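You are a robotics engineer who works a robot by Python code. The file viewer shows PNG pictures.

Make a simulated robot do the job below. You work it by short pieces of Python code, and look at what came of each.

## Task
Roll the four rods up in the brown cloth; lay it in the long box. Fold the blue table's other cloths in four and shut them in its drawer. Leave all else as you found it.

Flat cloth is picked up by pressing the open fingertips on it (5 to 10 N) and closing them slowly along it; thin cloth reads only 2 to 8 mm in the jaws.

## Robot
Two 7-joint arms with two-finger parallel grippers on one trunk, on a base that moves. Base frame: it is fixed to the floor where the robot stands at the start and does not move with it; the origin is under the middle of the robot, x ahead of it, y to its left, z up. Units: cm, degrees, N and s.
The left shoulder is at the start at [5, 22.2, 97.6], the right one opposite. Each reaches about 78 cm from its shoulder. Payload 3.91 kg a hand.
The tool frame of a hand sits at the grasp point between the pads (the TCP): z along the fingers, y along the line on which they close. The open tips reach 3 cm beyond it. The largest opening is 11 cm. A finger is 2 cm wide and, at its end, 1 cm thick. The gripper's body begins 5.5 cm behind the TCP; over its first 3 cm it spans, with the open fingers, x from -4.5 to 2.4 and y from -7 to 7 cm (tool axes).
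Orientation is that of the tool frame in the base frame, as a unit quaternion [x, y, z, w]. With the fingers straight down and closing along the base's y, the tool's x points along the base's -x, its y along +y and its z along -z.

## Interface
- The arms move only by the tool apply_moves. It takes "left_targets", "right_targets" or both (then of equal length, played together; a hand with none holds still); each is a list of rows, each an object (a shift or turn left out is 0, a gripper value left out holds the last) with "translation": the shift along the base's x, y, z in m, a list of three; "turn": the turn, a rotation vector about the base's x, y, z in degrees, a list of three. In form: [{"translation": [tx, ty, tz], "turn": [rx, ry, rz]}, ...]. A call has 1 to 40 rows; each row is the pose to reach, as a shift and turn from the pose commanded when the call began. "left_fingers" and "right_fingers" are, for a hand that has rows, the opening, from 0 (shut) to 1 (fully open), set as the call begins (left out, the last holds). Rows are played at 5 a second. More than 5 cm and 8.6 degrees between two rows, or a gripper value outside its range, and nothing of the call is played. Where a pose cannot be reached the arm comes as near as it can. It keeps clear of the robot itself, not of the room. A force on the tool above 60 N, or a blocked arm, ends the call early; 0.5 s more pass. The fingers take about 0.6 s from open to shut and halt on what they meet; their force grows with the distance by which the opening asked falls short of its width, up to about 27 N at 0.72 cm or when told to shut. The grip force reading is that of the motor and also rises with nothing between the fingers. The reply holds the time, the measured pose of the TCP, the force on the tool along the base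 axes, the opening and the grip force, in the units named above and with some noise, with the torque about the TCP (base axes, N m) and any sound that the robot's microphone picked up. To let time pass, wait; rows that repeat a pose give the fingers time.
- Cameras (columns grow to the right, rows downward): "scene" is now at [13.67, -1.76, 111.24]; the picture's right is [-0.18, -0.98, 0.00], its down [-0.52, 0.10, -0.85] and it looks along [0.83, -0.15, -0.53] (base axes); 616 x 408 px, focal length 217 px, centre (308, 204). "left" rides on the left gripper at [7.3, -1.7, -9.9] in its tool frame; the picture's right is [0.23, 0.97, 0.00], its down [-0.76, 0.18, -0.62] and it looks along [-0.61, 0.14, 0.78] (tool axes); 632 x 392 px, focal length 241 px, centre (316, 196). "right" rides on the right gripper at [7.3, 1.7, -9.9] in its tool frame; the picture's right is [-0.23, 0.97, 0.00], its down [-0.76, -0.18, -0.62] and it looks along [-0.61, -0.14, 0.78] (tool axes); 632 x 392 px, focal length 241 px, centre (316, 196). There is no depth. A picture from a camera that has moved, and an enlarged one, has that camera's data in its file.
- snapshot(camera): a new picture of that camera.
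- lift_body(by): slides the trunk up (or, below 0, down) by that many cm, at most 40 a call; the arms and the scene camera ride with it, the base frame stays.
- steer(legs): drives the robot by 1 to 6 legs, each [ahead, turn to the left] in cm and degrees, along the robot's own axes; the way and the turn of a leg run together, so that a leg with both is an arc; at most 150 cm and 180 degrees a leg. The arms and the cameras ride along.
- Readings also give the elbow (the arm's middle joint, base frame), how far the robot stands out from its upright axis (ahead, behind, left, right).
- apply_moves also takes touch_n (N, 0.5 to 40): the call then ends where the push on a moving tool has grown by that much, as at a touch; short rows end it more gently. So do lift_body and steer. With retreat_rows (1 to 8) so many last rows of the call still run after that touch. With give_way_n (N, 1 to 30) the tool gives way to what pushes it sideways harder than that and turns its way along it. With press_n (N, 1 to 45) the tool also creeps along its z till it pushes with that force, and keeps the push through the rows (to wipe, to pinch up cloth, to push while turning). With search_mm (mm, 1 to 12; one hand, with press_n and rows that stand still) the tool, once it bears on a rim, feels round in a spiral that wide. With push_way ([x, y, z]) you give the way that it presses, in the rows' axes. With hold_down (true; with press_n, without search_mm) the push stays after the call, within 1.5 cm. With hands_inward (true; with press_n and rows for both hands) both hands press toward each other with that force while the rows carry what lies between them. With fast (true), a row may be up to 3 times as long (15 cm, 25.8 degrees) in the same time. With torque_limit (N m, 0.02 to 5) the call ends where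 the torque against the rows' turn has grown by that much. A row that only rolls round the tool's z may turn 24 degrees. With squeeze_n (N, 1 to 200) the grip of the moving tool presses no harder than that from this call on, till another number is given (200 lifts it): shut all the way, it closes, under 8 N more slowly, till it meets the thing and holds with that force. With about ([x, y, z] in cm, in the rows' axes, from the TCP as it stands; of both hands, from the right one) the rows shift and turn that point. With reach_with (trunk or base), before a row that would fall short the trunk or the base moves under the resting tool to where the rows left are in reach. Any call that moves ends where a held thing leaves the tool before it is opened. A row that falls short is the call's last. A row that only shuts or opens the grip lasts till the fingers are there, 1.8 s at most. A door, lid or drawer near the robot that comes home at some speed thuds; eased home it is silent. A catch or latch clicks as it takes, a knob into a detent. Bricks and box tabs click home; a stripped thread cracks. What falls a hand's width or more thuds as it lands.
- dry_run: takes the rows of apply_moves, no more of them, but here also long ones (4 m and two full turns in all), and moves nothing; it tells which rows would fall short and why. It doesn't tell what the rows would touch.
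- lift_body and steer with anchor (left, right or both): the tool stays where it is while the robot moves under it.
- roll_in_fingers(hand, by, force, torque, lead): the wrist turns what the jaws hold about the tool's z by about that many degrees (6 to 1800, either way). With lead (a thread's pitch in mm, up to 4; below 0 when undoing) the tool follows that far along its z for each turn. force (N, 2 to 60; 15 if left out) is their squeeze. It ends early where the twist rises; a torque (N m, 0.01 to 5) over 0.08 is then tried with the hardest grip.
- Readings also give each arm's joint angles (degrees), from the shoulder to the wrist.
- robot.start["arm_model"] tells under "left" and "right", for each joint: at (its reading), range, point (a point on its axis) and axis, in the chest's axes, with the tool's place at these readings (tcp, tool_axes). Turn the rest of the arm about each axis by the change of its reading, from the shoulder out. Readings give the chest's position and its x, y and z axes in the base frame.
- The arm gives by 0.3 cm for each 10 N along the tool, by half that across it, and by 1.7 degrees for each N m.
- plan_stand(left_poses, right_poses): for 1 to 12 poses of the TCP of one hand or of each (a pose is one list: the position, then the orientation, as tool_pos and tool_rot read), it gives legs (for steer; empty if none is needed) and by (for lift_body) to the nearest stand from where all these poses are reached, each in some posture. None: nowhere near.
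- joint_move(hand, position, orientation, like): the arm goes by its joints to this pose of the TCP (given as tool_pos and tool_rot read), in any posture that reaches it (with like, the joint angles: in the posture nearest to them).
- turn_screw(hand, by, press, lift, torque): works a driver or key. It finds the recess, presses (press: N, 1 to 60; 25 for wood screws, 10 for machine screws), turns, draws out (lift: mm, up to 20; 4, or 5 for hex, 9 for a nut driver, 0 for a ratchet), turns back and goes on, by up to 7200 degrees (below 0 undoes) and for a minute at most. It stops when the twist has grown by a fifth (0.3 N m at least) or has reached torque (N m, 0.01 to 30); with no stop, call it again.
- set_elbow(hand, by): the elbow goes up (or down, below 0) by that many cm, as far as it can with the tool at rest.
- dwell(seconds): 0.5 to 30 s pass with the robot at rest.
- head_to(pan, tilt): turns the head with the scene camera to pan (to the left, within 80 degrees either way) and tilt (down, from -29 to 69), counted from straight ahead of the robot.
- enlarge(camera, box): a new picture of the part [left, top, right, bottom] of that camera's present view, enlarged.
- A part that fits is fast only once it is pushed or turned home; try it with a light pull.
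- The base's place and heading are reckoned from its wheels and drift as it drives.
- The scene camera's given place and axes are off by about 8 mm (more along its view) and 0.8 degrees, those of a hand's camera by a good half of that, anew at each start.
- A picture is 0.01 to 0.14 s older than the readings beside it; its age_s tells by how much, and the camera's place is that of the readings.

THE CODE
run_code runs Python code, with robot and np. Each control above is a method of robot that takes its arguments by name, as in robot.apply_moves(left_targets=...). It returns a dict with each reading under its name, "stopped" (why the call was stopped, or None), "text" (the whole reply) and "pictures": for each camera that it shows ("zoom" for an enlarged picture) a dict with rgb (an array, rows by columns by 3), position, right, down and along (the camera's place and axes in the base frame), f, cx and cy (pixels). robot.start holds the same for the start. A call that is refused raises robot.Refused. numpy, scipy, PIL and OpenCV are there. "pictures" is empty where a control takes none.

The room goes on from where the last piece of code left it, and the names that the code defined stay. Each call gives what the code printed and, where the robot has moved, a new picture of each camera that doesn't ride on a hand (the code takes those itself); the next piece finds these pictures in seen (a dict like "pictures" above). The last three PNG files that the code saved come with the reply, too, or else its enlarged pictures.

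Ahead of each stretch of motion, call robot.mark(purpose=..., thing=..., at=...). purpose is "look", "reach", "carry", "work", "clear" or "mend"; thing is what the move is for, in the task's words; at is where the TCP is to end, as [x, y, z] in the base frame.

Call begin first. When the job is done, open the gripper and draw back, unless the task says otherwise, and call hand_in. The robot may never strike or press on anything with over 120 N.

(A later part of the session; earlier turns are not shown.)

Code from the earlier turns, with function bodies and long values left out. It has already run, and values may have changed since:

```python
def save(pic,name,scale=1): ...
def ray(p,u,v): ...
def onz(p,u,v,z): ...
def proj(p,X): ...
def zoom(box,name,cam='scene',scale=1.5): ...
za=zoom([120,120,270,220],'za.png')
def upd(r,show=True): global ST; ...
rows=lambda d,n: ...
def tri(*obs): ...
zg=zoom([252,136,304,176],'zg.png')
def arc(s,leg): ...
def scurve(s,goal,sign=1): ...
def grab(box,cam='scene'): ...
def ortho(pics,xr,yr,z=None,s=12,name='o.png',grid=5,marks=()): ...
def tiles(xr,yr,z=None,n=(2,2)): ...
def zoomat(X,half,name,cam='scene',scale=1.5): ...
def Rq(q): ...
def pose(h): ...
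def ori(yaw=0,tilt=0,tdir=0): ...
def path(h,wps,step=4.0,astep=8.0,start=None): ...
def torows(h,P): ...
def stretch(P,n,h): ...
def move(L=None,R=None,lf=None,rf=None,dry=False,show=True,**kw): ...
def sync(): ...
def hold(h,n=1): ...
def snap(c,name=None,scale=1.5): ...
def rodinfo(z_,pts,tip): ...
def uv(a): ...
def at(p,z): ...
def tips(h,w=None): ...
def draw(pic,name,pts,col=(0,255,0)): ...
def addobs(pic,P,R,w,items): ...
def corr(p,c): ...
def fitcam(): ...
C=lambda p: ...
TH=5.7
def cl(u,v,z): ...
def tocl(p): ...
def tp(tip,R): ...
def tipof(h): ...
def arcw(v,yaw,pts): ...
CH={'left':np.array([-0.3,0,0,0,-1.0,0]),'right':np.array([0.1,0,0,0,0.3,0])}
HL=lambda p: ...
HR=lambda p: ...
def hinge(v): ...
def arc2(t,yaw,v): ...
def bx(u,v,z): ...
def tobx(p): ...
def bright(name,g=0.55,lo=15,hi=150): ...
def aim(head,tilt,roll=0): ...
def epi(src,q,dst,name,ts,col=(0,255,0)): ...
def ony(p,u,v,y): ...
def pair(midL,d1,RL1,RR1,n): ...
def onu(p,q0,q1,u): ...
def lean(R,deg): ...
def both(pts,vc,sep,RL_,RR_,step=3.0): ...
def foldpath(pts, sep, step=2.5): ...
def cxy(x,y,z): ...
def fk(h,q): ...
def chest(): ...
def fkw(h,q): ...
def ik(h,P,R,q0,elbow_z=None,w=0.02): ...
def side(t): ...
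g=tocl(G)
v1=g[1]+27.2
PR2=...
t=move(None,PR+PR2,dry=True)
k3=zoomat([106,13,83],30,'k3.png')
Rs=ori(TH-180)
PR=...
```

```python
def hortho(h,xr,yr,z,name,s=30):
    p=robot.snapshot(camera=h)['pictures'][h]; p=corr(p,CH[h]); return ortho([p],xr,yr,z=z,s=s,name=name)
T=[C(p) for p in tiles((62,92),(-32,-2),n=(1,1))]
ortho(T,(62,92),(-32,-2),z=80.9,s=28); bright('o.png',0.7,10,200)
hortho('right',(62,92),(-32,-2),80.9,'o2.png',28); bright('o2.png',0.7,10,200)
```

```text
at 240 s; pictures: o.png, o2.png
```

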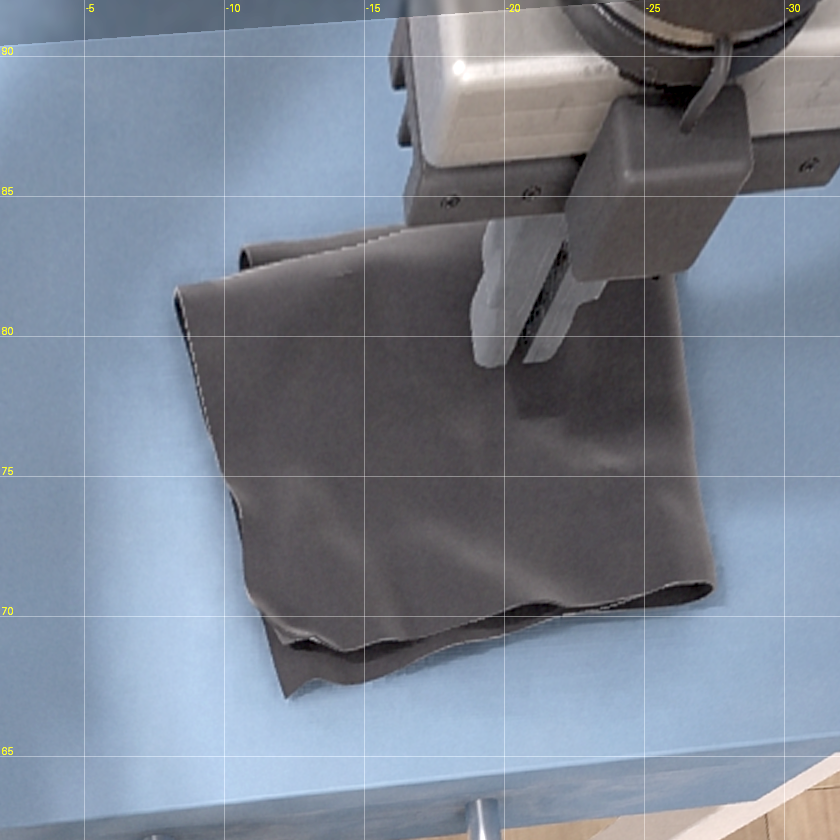

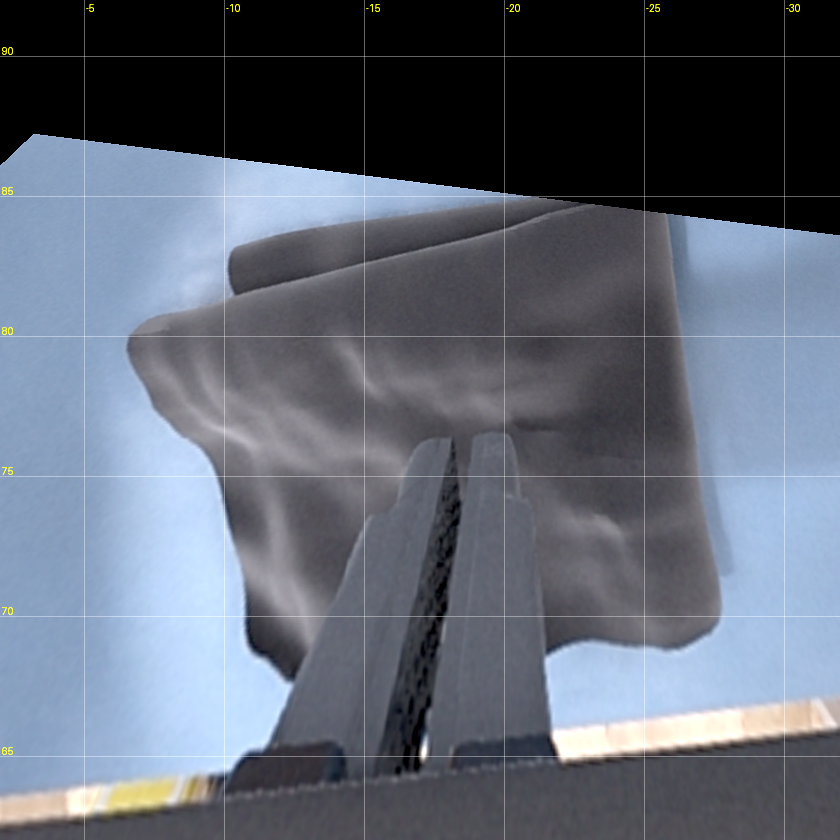

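```python
PR=path('right',[tp(cxy(74.5,-13.3,83.5),Rs),tp(cxy(74.5,-13.3,81.05),Rs)+(1.2,),tp(cxy(76.3,-14.6,81.05),Rs)+(0.6,),tp(cxy(76.3,-14.6,83.5),Rs)+(1.3,),tp(cl(9,-16,85),Rs)])
robot.mark(purpose='mend',thing='black cloth',at=[76.3,-14.6,84])
r=move(None,PR)
T=[C(p) for p in tiles((62,92),(-32,-2),n=(1,1))]
ortho(T,(62,92),(-32,-2),z=80.9,s=28); bright('o.png',0.7,10,200)
hortho('right',(62,92),(-32,-2),80.9,'o2.png',28); bright('o2.png',0.7,10,200)
```

```text
t=243.1 stop=None
 L [98.08, 6.04, 94.88] q[0.757, -0.634, 0.121, -0.102] F[0.8, 2.0, 0.0] w4.4 g0.2
 R [76.66, -18.14, 87.88] q[0.999, 0.05, -0.001, -0.002] F[0.9, 0.9, 0.6] w0.4 g0.1
  >> right joints allow a turn about the tool's z of: [100.0, -240.0] | stops so far: 1
at 243 s; pictures: scene, o.png, o2.png
```

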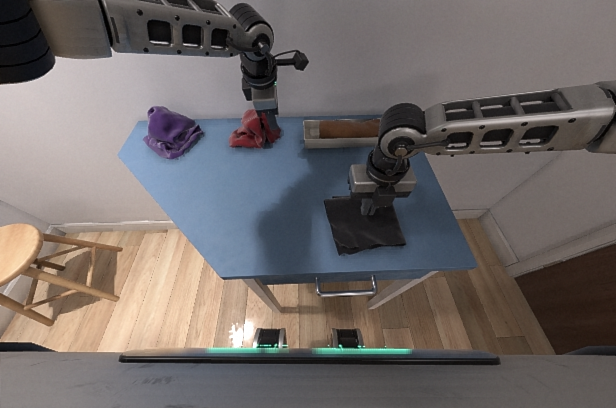

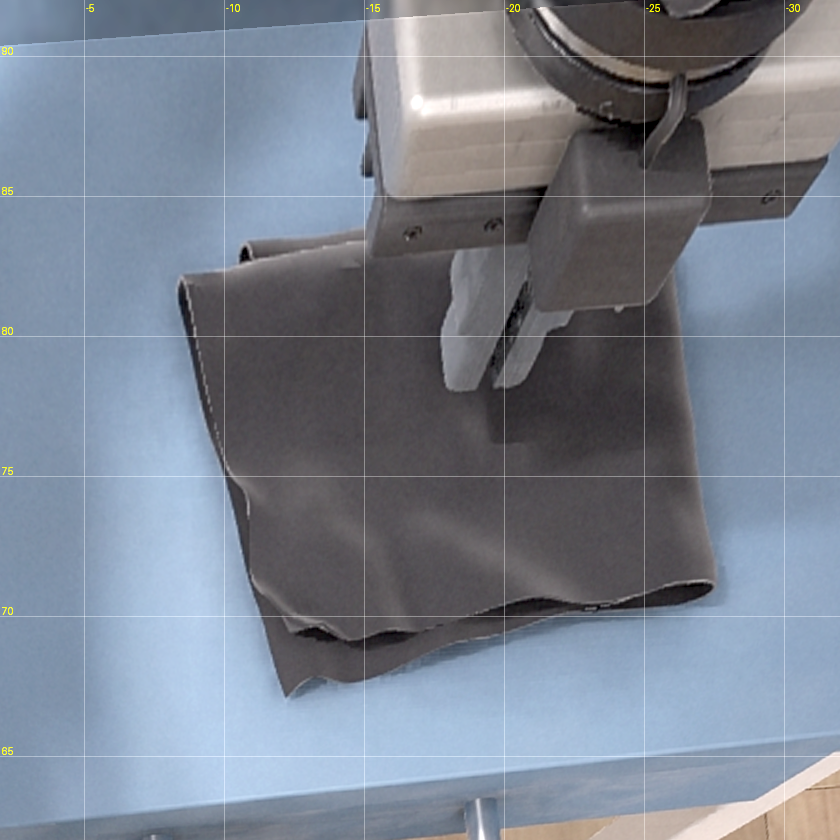

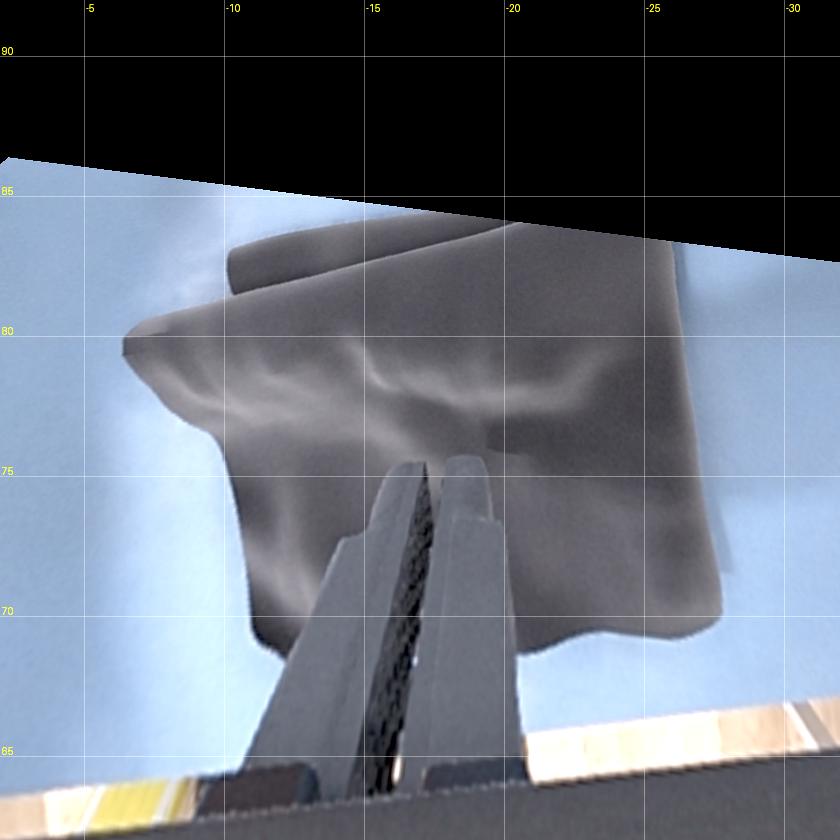

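```python
PR=path('right',[tp(cxy(77.0,-12.0,84.5),Rs),tp(cxy(77.0,-12.0,80.8),Rs)+(1.2,),tp(cxy(79.3,-13.8,80.8),Rs)+(0.6,),tp(cxy(79.3,-13.8,84),Rs)+(1.3,),tp(cl(9,-16,85.5),Rs)])
robot.mark(purpose='mend',thing='black cloth',at=[79.3,-13.8,83.8])
r=move(None,PR)
T=[C(p) for p in tiles((62,92),(-32,-2),n=(1,1))]
ortho(T,(62,92),(-32,-2),z=80.9,s=28); bright('o.png',0.7,10,200)
hortho('right',(62,92),(-32,-2),80.9,'o2.png',28); bright('o2.png',0.7,10,200)
```

```text
t=246.8 stop=None
 L [98.08, 6.02, 94.9] q[0.757, -0.634, 0.121, -0.102] F[0.5, 2.0, 0.2] w4.4 g0.1
 R [76.65, -18.15, 88.37] q[0.999, 0.047, -0.001, -0.001] F[2.5, 1.8, 0.0] w0.4 g0.0
  >> right joints allow a turn about the tool's z of: [100.0, -240.0] | stops so far: 1
at 247 s; pictures: scene, o.png, o2.png
```

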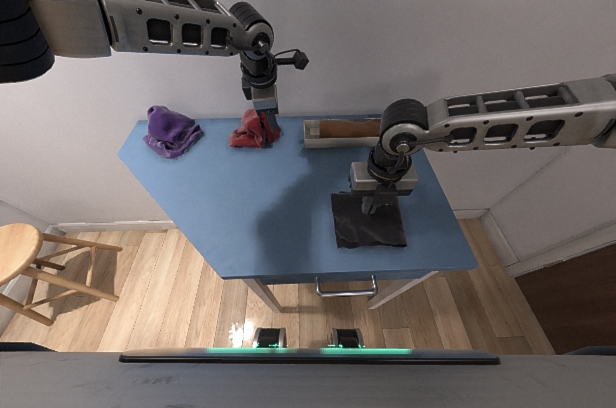

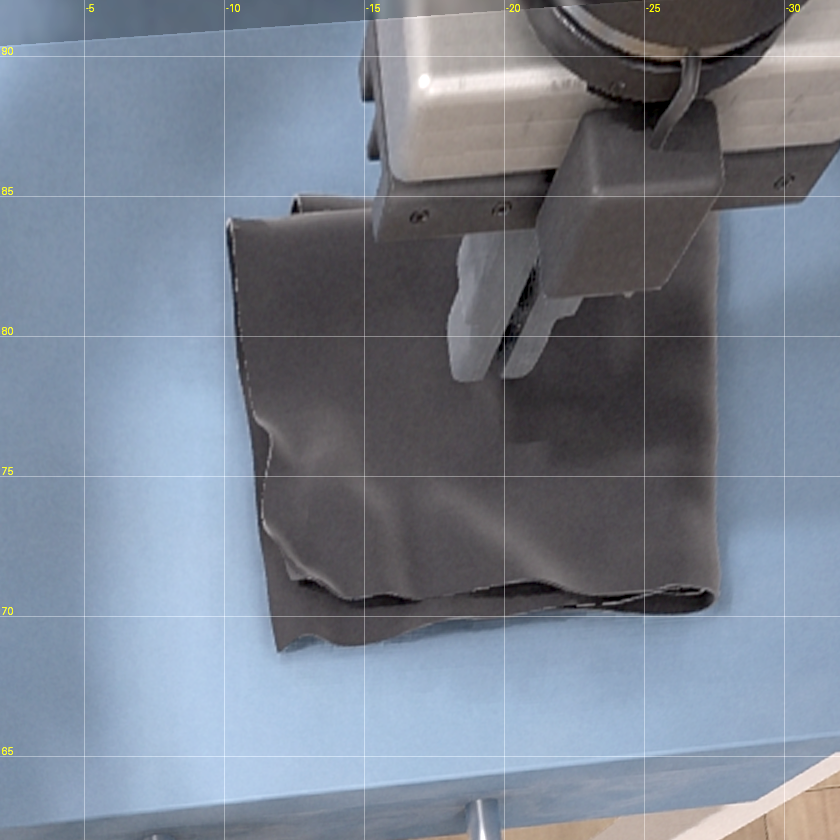

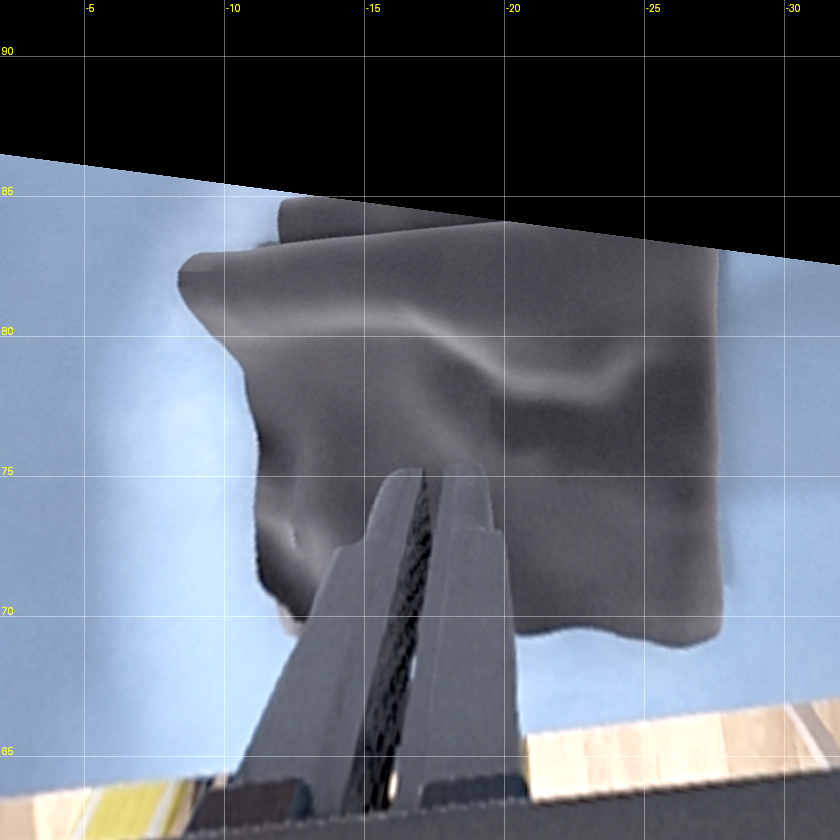

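```python
R0_=ori(1-180); c0=cxy(77.3,-19.3,0); c1=cl(8.5,6.0,0)
robot.mark(purpose='carry',thing='black cloth',at=list(at(c1,83.6)))
r=move(None,path('right',[tp(at(c0,84.5),R0_),tp(at(c0,80.7),R0_)+(1.2,)]),rf=0.75,show=False)
PR=hold('right',1)+path('right',[tp(at(c1,80.65),ori(TH+1-180))],2.0)
t=move(None,PR,dry=True)
if 'every row' in t:
    r=move(None,PR,press_n=4)
    robot.mark(purpose='clear',thing='black cloth',at=[78,-22,100])
    PR=path('right',[tp(at(c1,85),ori(TH+1-180))+(2,),tp([78,-22,97],aim(60,35))])
    t=move(None,PR,dry=True)
    if 'every row' in t: r=move(None,PR,rf=0.75)
    T=[C(p) for p in tiles((60,90),(-10,20),n=(1,1))]
    ortho(T,(60,90),(-10,20),z=80.9,s=28); bright('o.png',0.7,10,200)
    k2=zoom([180,50,360,230],'k2.png','left')
```

```text
dry 13 rows: every row is in reach
t=251.2 stop=None
 L [98.07, 6.0, 94.9] q[0.757, -0.634, 0.121, -0.102] F[0.6, 2.1, 0.2] w4.4 g0.1
 R [73.95, 3.7, 83.45] q[0.998, 0.058, -0.002, -0.002] F[1.1, 0.2, 4.0] w8.24 g0.0
  >> right joints allow a turn about the tool's z of: [90.0, -260.0] | stops so far: 1
dry 11 rows: every row is in reach
t=254.1 stop=None
 L [98.07, 6.04, 94.89] q[0.757, -0.634, 0.121, -0.102] F[0.8, 1.8, 0.1] w4.4 g0.0
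 R [77.16, -23.54, 99.39] q[0.826, 0.477, 0.262, -0.15] F[0.3, 0.3, 1.3] w8.24 g0.0
  >> right joints allow a turn about the tool's z of: [170.0, -170.0] | stops so far: 1
at 254 s; pictures: scene, o.png, k2.png
```

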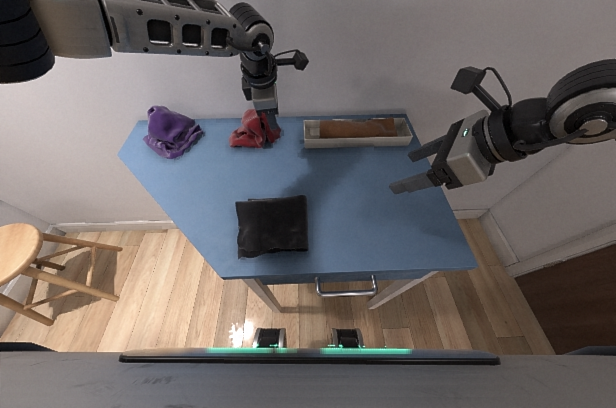

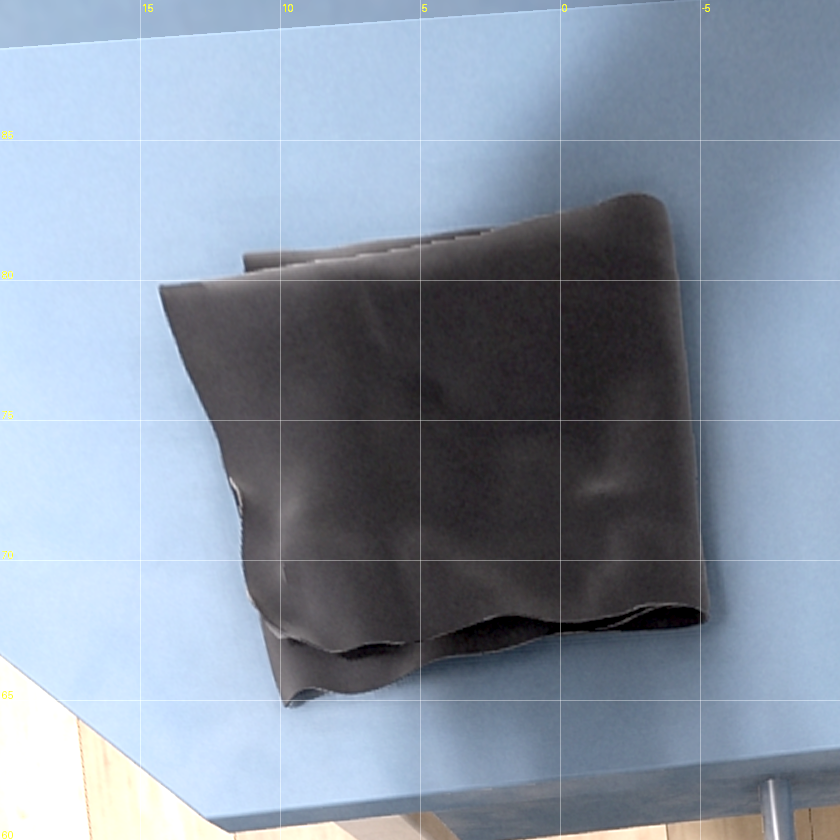

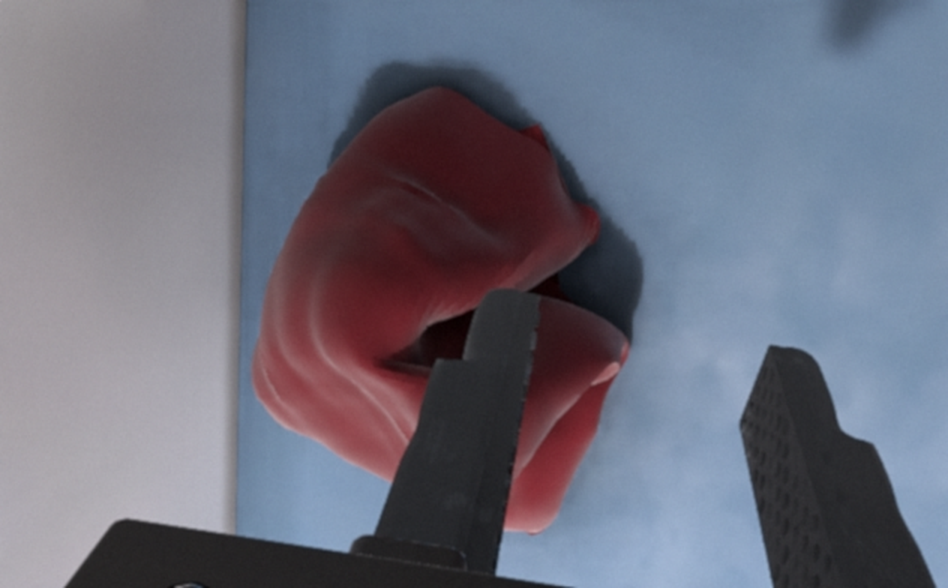

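```python
print('pt',tri((C(k3),688,448),(HL(k2),598,222),(C(zg),657,472)))
print('corner',tri((C(k3),808,357),(HL(k2),540,127),(C(zg),732,427)))
print('right',tri((C(k3),816,250),(HL(k2),440,88),(C(zg),727,375)))
print('lobe',tri((C(k3),495,530),(HL(k2),628,348),(C(zg),530,515)))
print('cleft',tri((C(za),700,62),(HL(k2),378,362),(C(zg),540,183)))
```

```text
pt (array([103.63,   8.62,  80.08]), 0.16)
corner (array([106.46,   6.57,  80.2 ]), 0.32)
right (array([109.96,   6.93,  80.21]), 0.4)
lobe (array([100.93,  12.19,  80.08]), 0.18)
cleft (array([105.92,  11.84,  88.57]), 0.14)
at 254 s; pictures: none, as the robot has not moved
```

```python
RL=ori(165,25,0); Gt=cxy(107.3,13.3,86.6)
PL=path('left',[tp(Gt+[-2,-1,6],RL),tp(Gt,RL)+(2,)])
t=move(PL,None,dry=True)
if 'every row' in t:
    robot.mark(purpose='reach',thing='red cloth',at=list(PL[-1][0]))
    r=move(PL,None,lf=0.6)
    r=move(hold('left',3),None,lf=0)
    hl=snap('left','hl.png')
    if r['left_width']>0.12:
        PL=path('left',[tp([104,12,96],RL)+(3,),tp([94,6,110],ori(150,20,-20)),tp([83,0,117],ori(135,25,-50))])
        PR=path('right',[tp([80,-22,101],aim(85,80))])
        t=move(PL,PR,dry=True)
        if 'every row' in t:
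            robot.mark(purpose='work',thing='red cloth',at=list(PL[-1][0]))
            r=move(PL,PR,rf=0.35)
```

```text
dry 13 rows: every row is in reach
t=257.0 stop=None
 L [106.03, 13.27, 89.35] q[0.968, -0.125, 0.215, -0.029] F[0.4, 1.4, 0.7] w6.6 g0.1
 R [77.16, -23.54, 99.37] q[0.826, 0.477, 0.262, -0.15] F[0.3, 0.2, 1.7] w8.24 g0.1
  >> left joints allow a turn about the tool's z of: [180.0, -160.0] | stops so far: 1
t=259.2 stop=None
 L [106.01, 13.35, 89.36] q[0.968, -0.125, 0.215, -0.029] F[0.7, 0.8, 0.6] w0.24 g27.0
 R [77.15, -23.53, 99.37] q[0.826, 0.477, 0.262, -0.15] F[0.4, 0.3, 1.7] w8.24 g0.0
  >> left joints allow a turn about the tool's z of: [180.0, -160.0] | stops so far: 1
dry 13 rows: every row is in reach
t=262.4 stop=None
 L [82.19, 1.01, 119.79] q[0.902, -0.373, 0.193, 0.098] F[0.1, 1.9, -1.7] w0.24 g26.8
 R [79.75, -24.93, 101.38] q[0.565, 0.515, 0.476, -0.434] F[-0.3, 1.1, 0.1] w3.8 g0.1
  >> left joints allow a turn about the tool's z of: [190.0, -190.0] | right joints allow a turn about the tool's z of: [300.0, -70.0] | stops so far: 1
at 262 s; pictures: scene, hl.png
```

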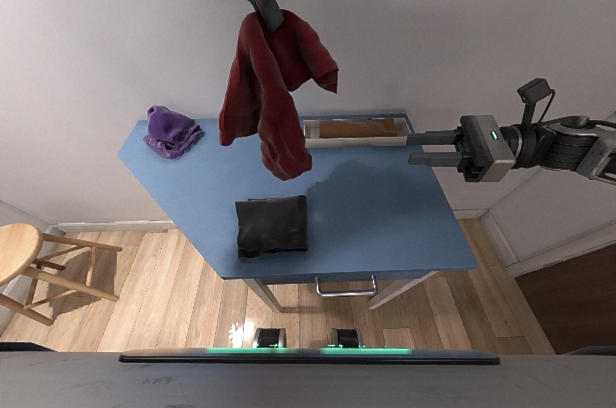

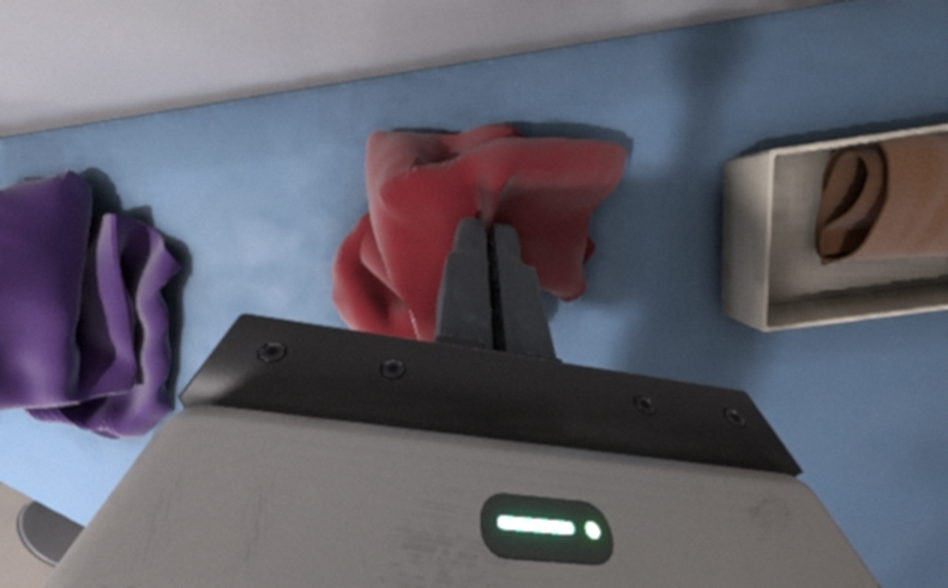

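```python
zz=zoomat([82,0,103],140,'zz.png',scale=2); bright('zz.png',0.7,5,190)
k2=zoom([170,0,450,174],'k2.png','right',scale=1.9); bright('k2.png',0.7,5,190)
```

```text
at 266 s; pictures: zz.png, k2.png
```

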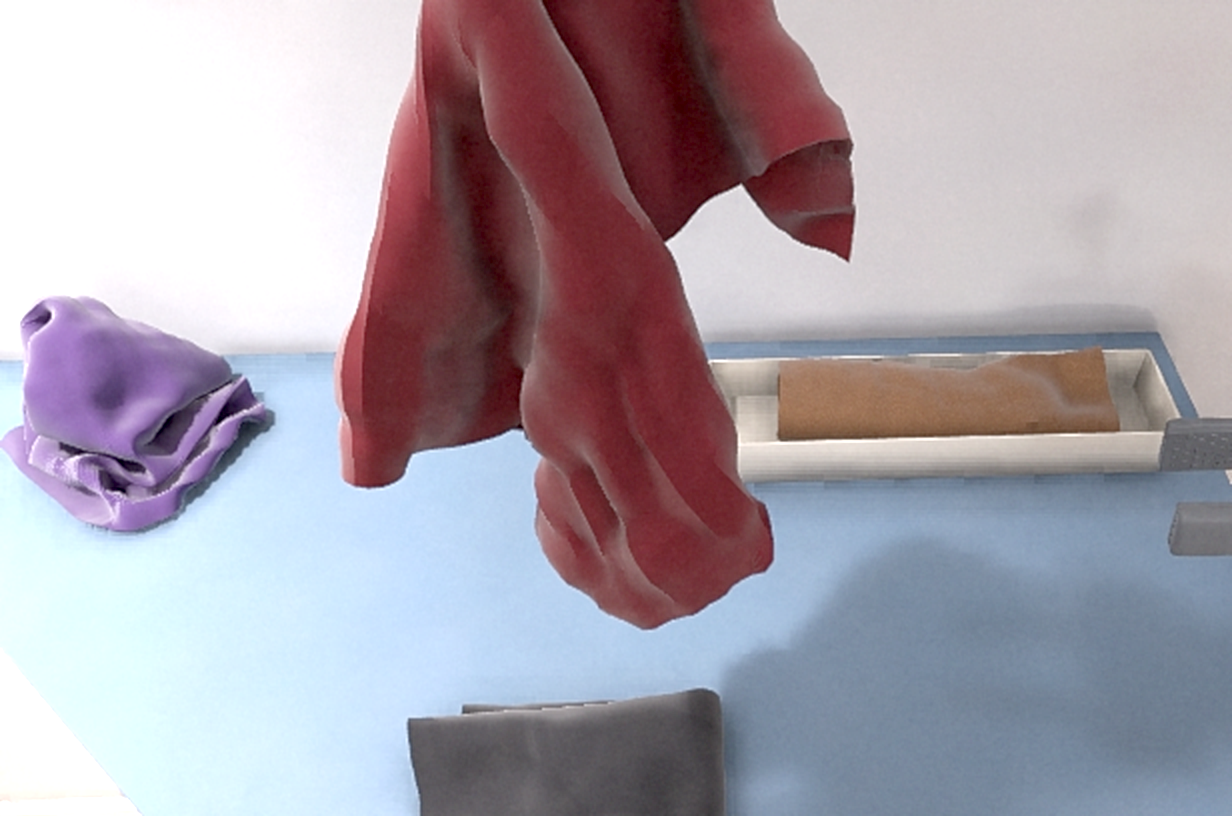

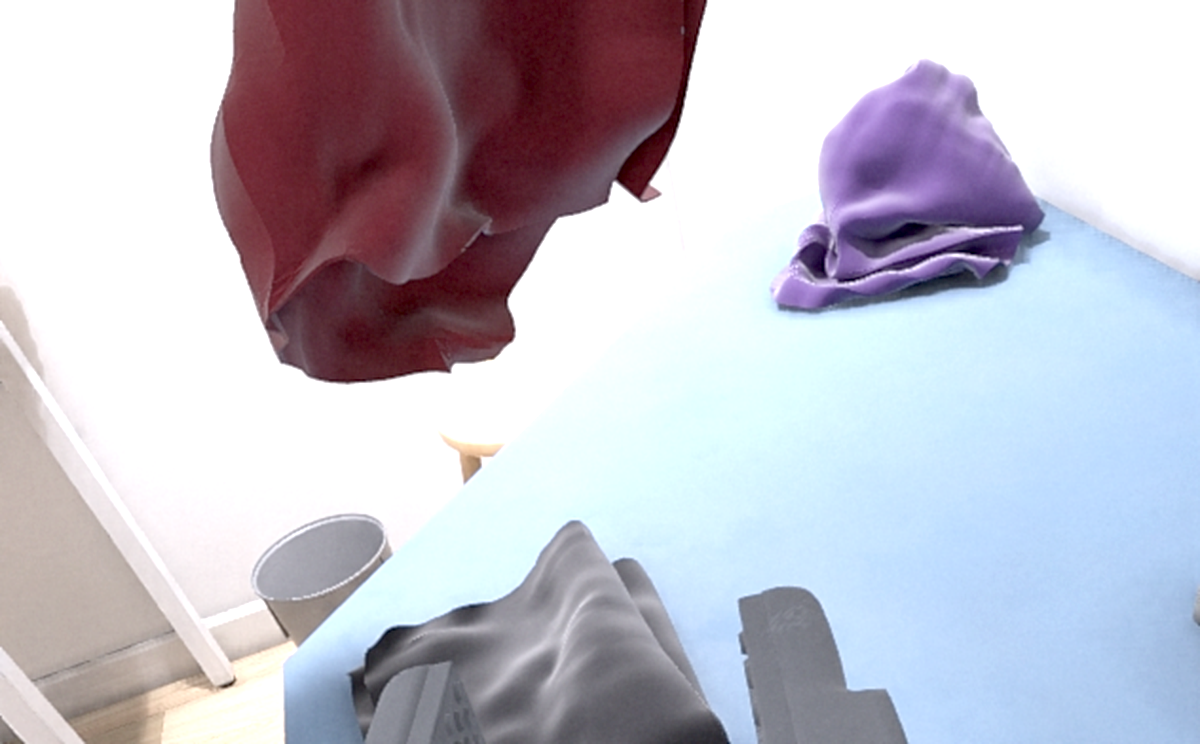

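```python
hl=snap('left','hl.png',2); bright('hl.png',0.7,5,190)
epi(C(zz),(849,261),HL(hl),'hl.png',range(34,56,2))
o,d=ray(C(zz),849,261)
for t in (38,42,46,50): print(t,(o+d*t).round(1),np.linalg.norm(o+d*t-tipof('left')).round(1))
```

```text
38 [ 82.6  -8.6 108.1] 12.4
42 [ 86.   -8.8 106.1] 14.4
46 [ 89.4  -9.  104.1] 17.1
50 [ 92.9  -9.2 102.1] 20.2
at 266 s; pictures: hl.png
```

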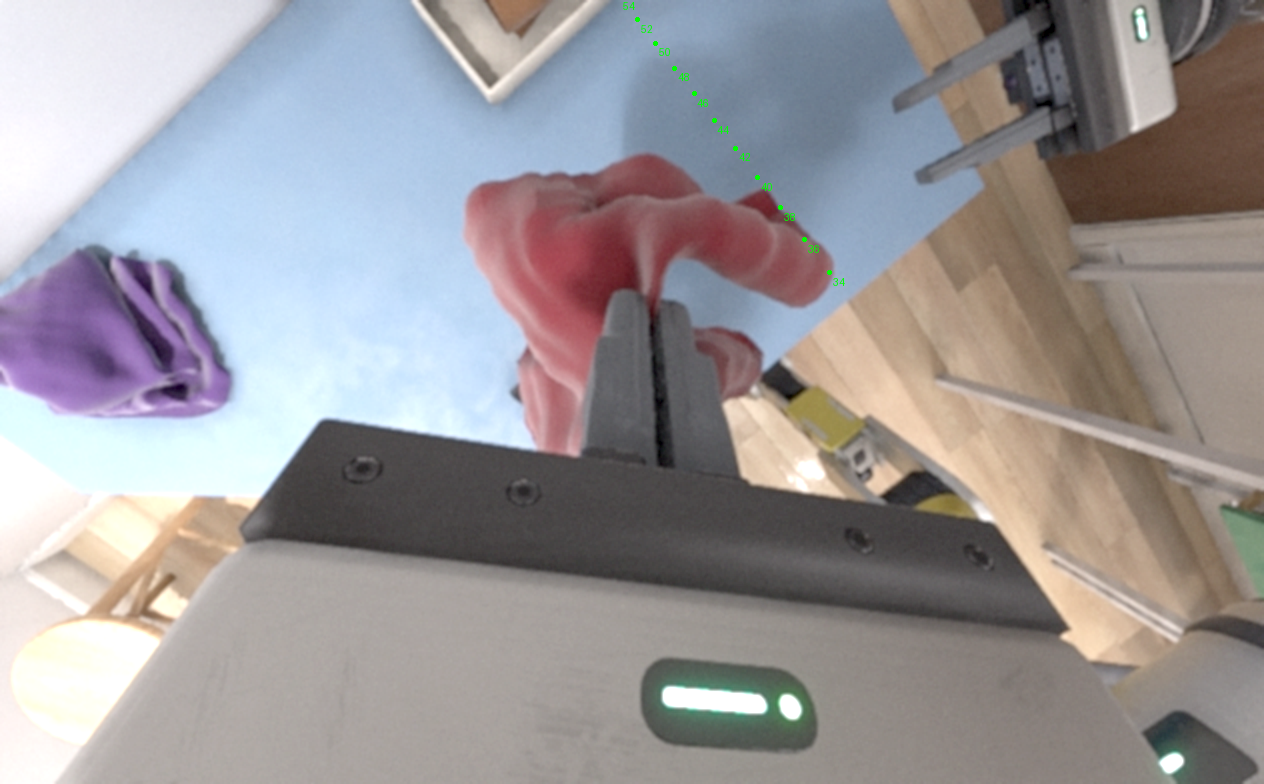

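```python
RR=aim(85,88)
PR=path('right',[tp([82.5,-16,107.8],RR)],3)
t=move(None,PR,dry=True)
if 'every row' in t:
    robot.mark(purpose='reach',thing='red cloth',at=[83.5,-10,108])
    r=move(None,PR,rf=0.4)
    zz=zoomat([83,-8,109],60,'zz.png'); bright('zz.png',0.7,5,190)
    k2=zoom([190,0,450,200],'k2.png','right'); bright('k2.png',0.7,5,190)
```

```text
dry 4 rows: every row is in reach
t=267.4 stop=None
 L [82.21, 1.0, 119.76] q[0.902, -0.373, 0.193, 0.098] F[-0.1, 1.6, -1.5] w0.24 g26.7
 R [82.26, -18.93, 107.84] q[0.531, 0.485, 0.514, -0.468] F[-0.6, 0.1, 1.2] w4.4 g0.1
  >> right joints allow a turn about the tool's z of: [300.0, -120.0] | stops so far: 1
at 267 s; pictures: scene, zz.png, k2.png
```

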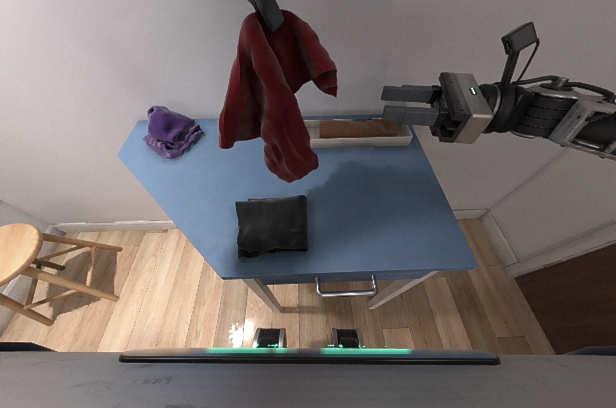

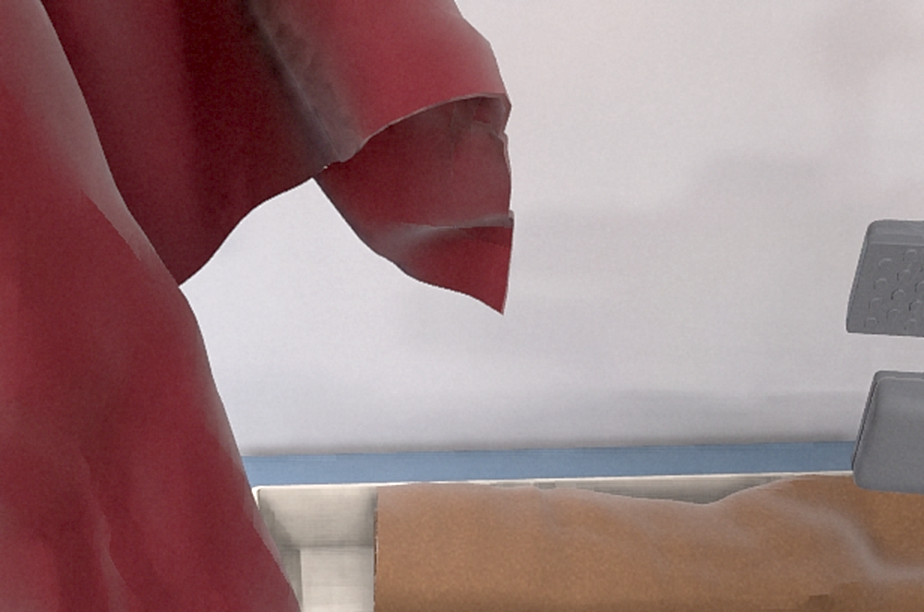

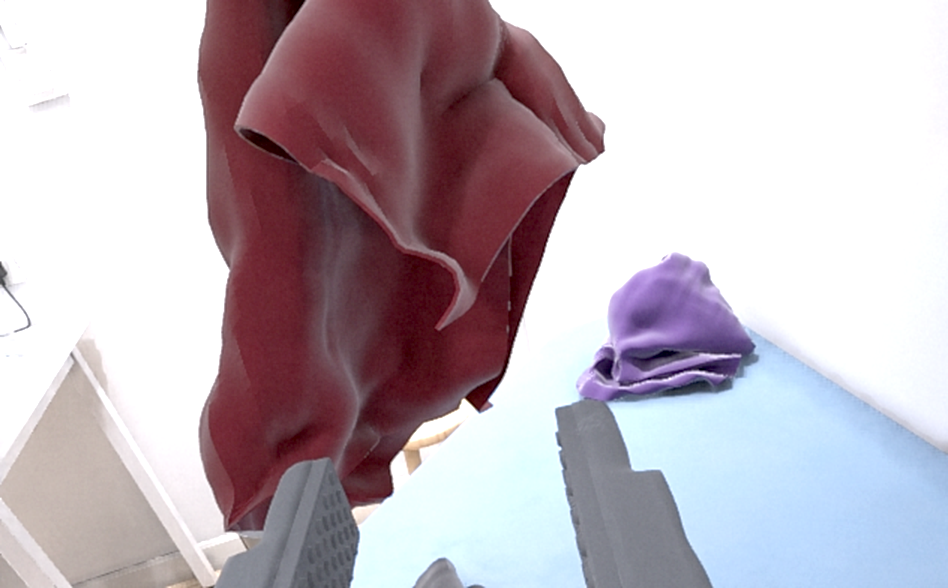

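```python
zz=zoomat([83,-8,109],60,'zz.png'); bright('zz.png',0.7,5,190)
k2=zoom([190,0,450,200],'k2.png','right'); bright('k2.png',0.7,5,190)
for n,a,b in [('tip',(503,314),(437,329)),('e1',(512,215),(455,265)),('e1b',(512,215),(400,247)),('e2',(420,282),(478,290)),('e3',(380,254),(500,250)),('e4',(508,135),(325,165))]:
    print(n,tri((C(zz),*a),(HR(k2),*b)))
```

```text
tip (array([ 82.78,  -8.65, 108.04]), 0.07)
e1 (array([ 83.68,  -8.66, 109.59]), 0.08)
e1b (array([ 82.35,  -8.57, 110.33]), 0.12)
e2 (array([ 84.16,  -6.89, 108.05]), 0.24)
e3 (array([ 84.98,  -5.97, 108.48]), 0.52)
e4 (array([ 81.03,  -8.25, 112.5 ]), 0.19)
at 267 s; pictures: zz.png, k2.png
```

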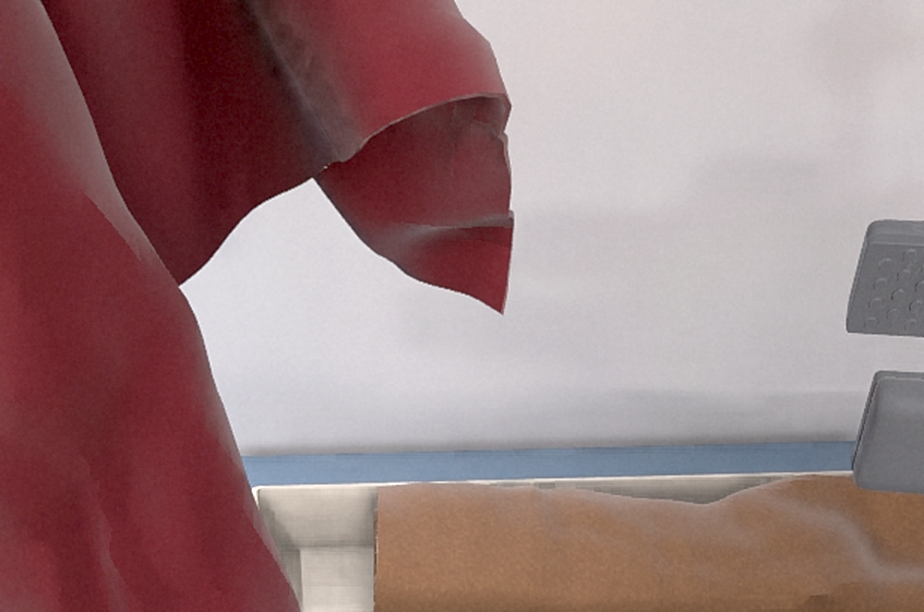

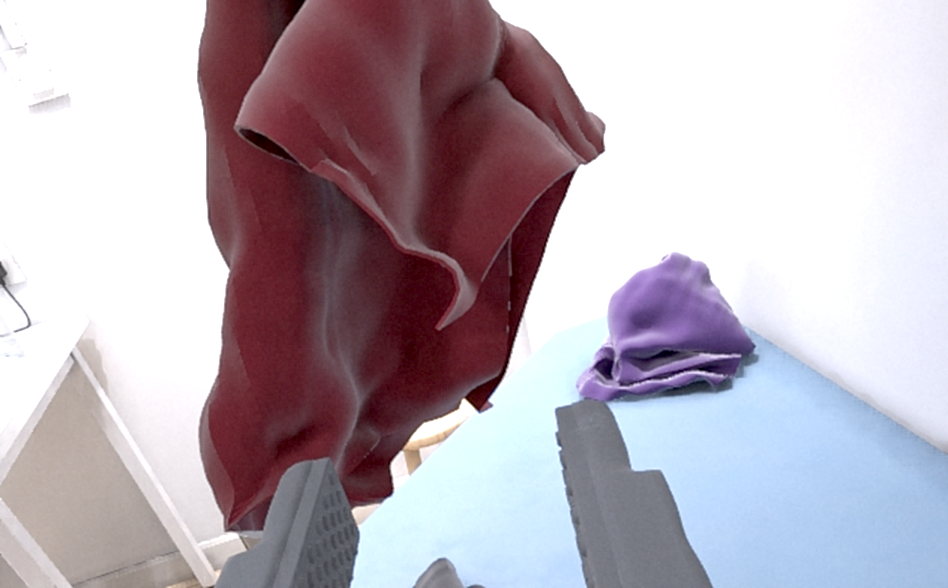

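```python
RR=aim(80,88)
r=move(None,path('right',[tp([82.9,-10.5,109.0],RR)+(3,),tp([83.65,-6.5,109.0],RR)+(1.5,)]),show=False)
r=move(None,hold('right',3),rf=0)
k2=zoom([190,0,450,200],'k2.png','right'); bright('k2.png',0.7,5,190)
if r['right_width']>0.08:
    robot.mark(purpose='work',thing='red cloth',at=[80,-10,125])
    PR=path('right',[tp([82,-9,121],aim(80,65))],2.5); PL=path('left',[tp([82,1.5,120],ori(135,35,-65))],2.5)
    t=move(PL,PR,dry=True)
    if 'every row' in t:
        r=move(PL,PR)
        r=move(hold('left',2),None,lf=0.35,show=False)
        PR=path('right',[tp([81,-9,124],aim(80,45))],1); PL=path('left',[tp([81,13,117],ori(125,45,-80)),tp([79,15,101],aim(-85,85))],3.5)
        t=move(PL,PR,dry=True)
        if 'every row' in t:
            robot.mark(purpose='reach',thing='red cloth',at=[80,0,99])
            r=move(PL,PR)
```

```text
t=269.7 stop=None
 L [82.21, 1.01, 119.76] q[0.902, -0.373, 0.193, 0.098] F[0.0, 1.3, -1.5] w0.24 g27.3
 R [83.13, -9.47, 109.03] q[0.551, 0.462, 0.533, -0.446] F[-0.8, 0.9, 0.8] w0.2 g26.6
  >> right joints allow a turn about the tool's z of: [330.0, -120.0] | stops so far: 1
dry 6 rows: every row is in reach
t=271.6 stop=None
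 L [81.33, 3.1, 122.5] q[0.882, -0.363, 0.222, 0.203] F[-1.4, 1.0, -0.9] w0.24 g26.6
 R [81.59, -11.69, 122.21] q[0.648, 0.54, 0.413, -0.344] F[0.7, 1.2, -0.1] w0.2 g26.7
  >> left joints allow a turn about the tool's z of: [190.0, -190.0] | right joints allow a turn about the tool's z of: [250.0, -150.0] | stops so far: 1
dry 11 rows: every row is in reach
t=275.2 stop=None
 L [78.76, 17.99, 101.27] q[0.546, -0.495, 0.501, 0.454] F[-0.1, 0.2, 2.5] w3.84 g0.1
 R [80.65, -11.09, 126.03] q[0.709, 0.591, 0.294, -0.246] F[1.9, 0.8, -1.2] w0.2 g27.0
  >> left joints allow a turn about the tool's z of: [70.0, -300.0] | right joints allow a turn about the tool's z of: [230.0, -160.0] | stops so far: 1
at 275 s; pictures: scene, k2.png
```

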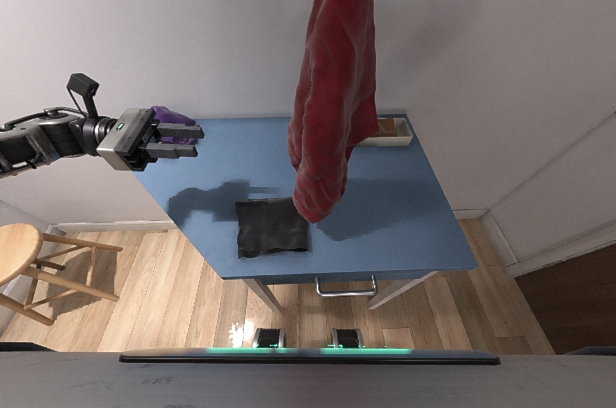

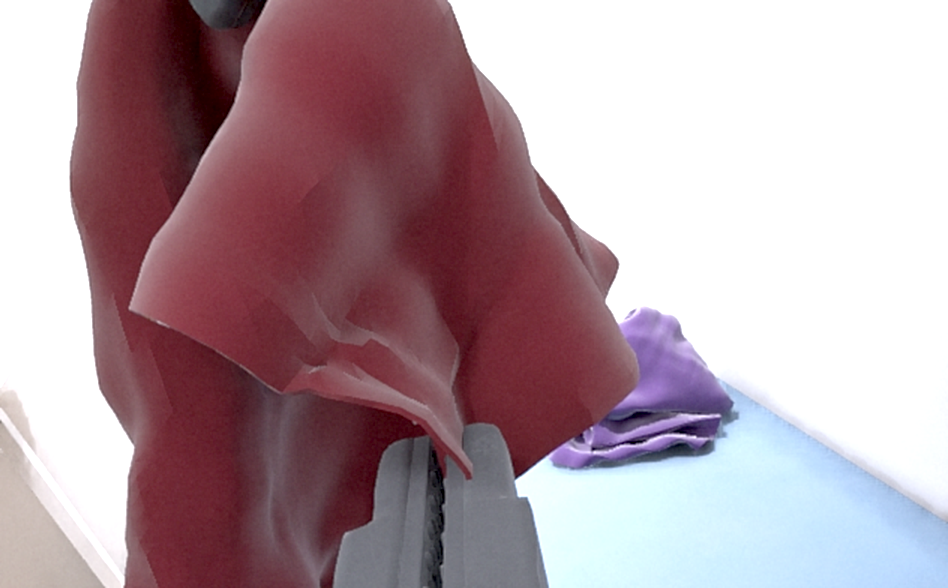

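```python
zz=zoomat([81,-9,98],130,'zz.png',scale=2); bright('zz.png',0.7,5,190)
k5=zoom([180,0,460,174],'k5.png','left',scale=1.9); bright('k5.png',0.8,5,190)
k2=zoom([170,60,450,234],'k2.png','right'); bright('k2.png',0.7,5,190)
```

```text
at 279 s; pictures: zz.png, k5.png, k2.png
```

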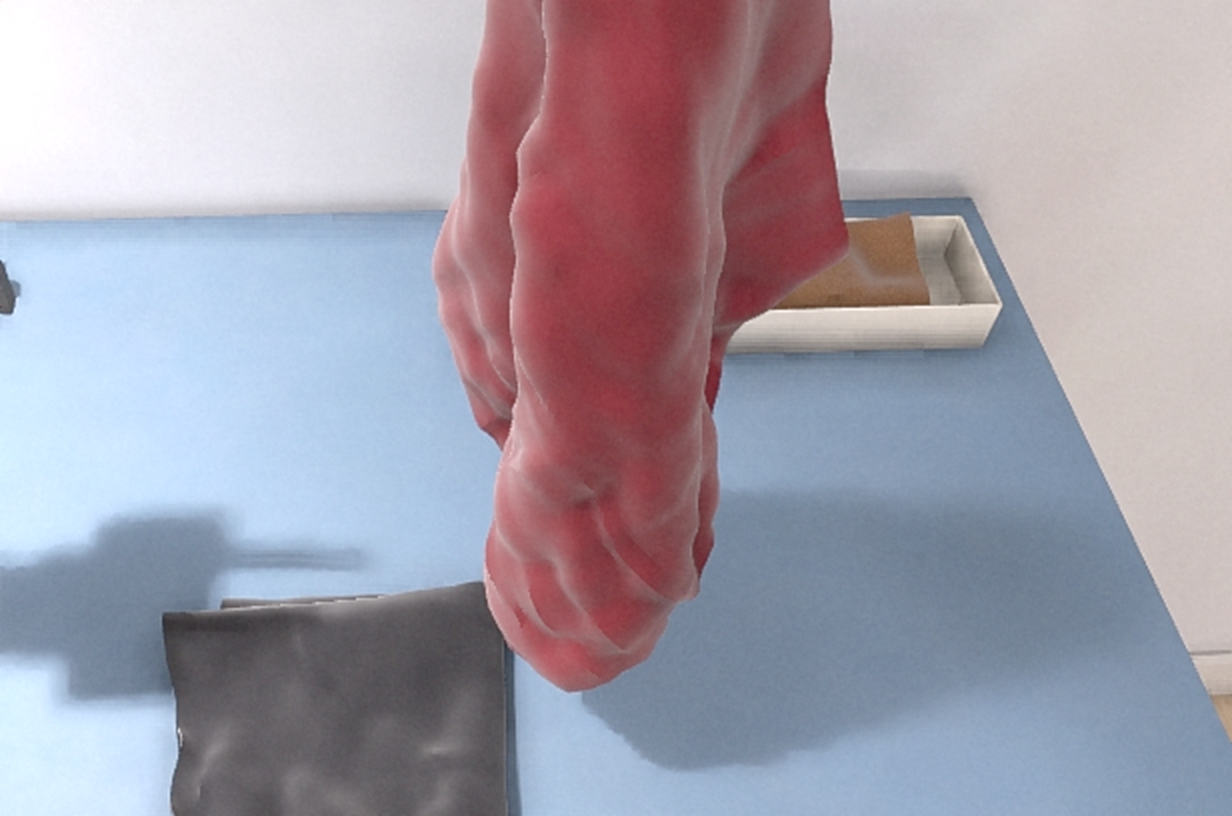

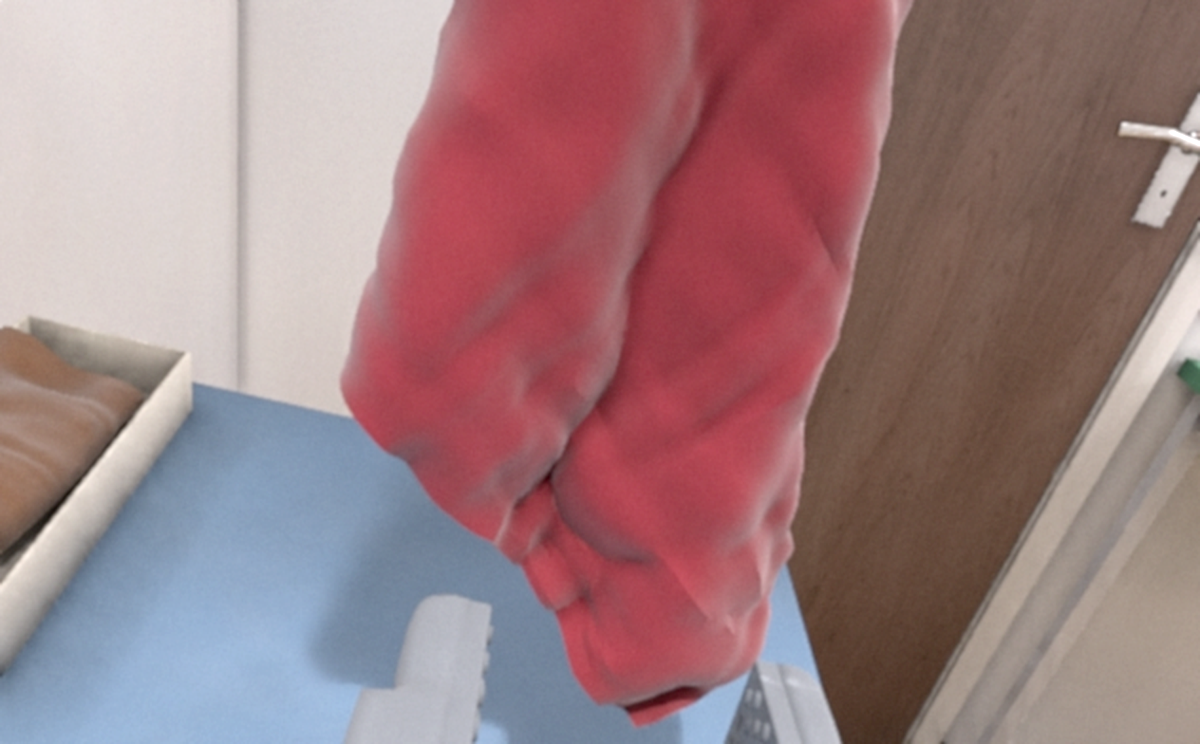

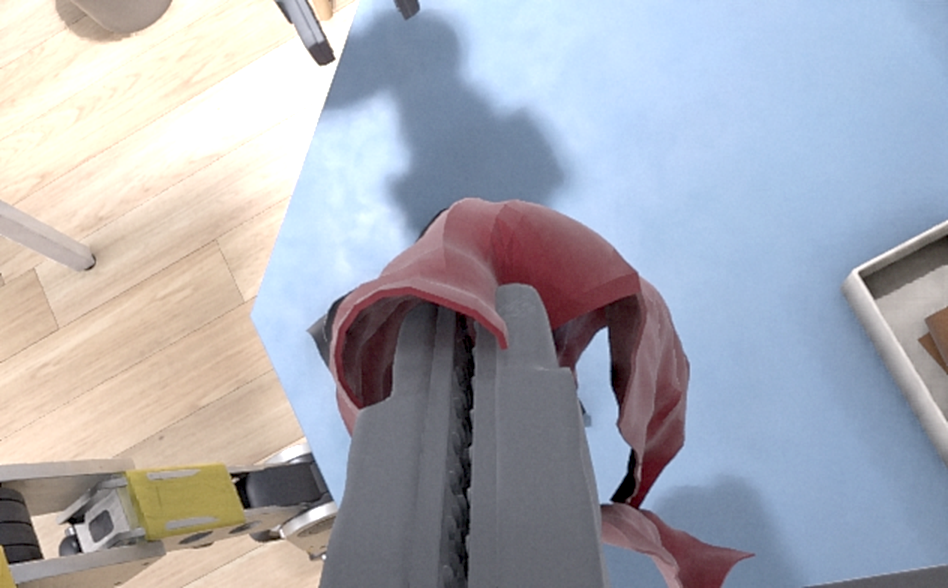

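```python
X,e=tri((C(zz),849,252),(HR(k2),754,555)); print(X,e,np.linalg.norm(X-tipof('right')))
PR=path('right',[tp([82,-9,124.5],aim(80,38,60)),tp([83,-9,125],aim(80,35,120)),tp([83,-9,125],aim(80,35,178))],2,8)
t=move(None,PR,dry=True)
if 'every row' in t:
    robot.mark(purpose='work',thing='red cloth',at=list(PR[-1][0]))
    r=move(None,PR)
```

```text
[ 86.92 -16.78 100.56] 1.23 25.310118592623095
dry 24 rows: every row is in reach
t=284.0 stop=None
 L [78.76, 17.96, 101.3] q[0.547, -0.496, 0.499, 0.454] F[-1.4, 0.9, 1.8] w3.84 g0.0
 R [82.76, -10.71, 127.31] q[-0.626, 0.72, 0.191, 0.229] F[-0.6, 0.2, 0.8] w0.2 g26.5
  >> right joints allow a turn about the tool's z of: [40.0, -340.0] | stops so far: 1
at 284 s; pictures: scene
```

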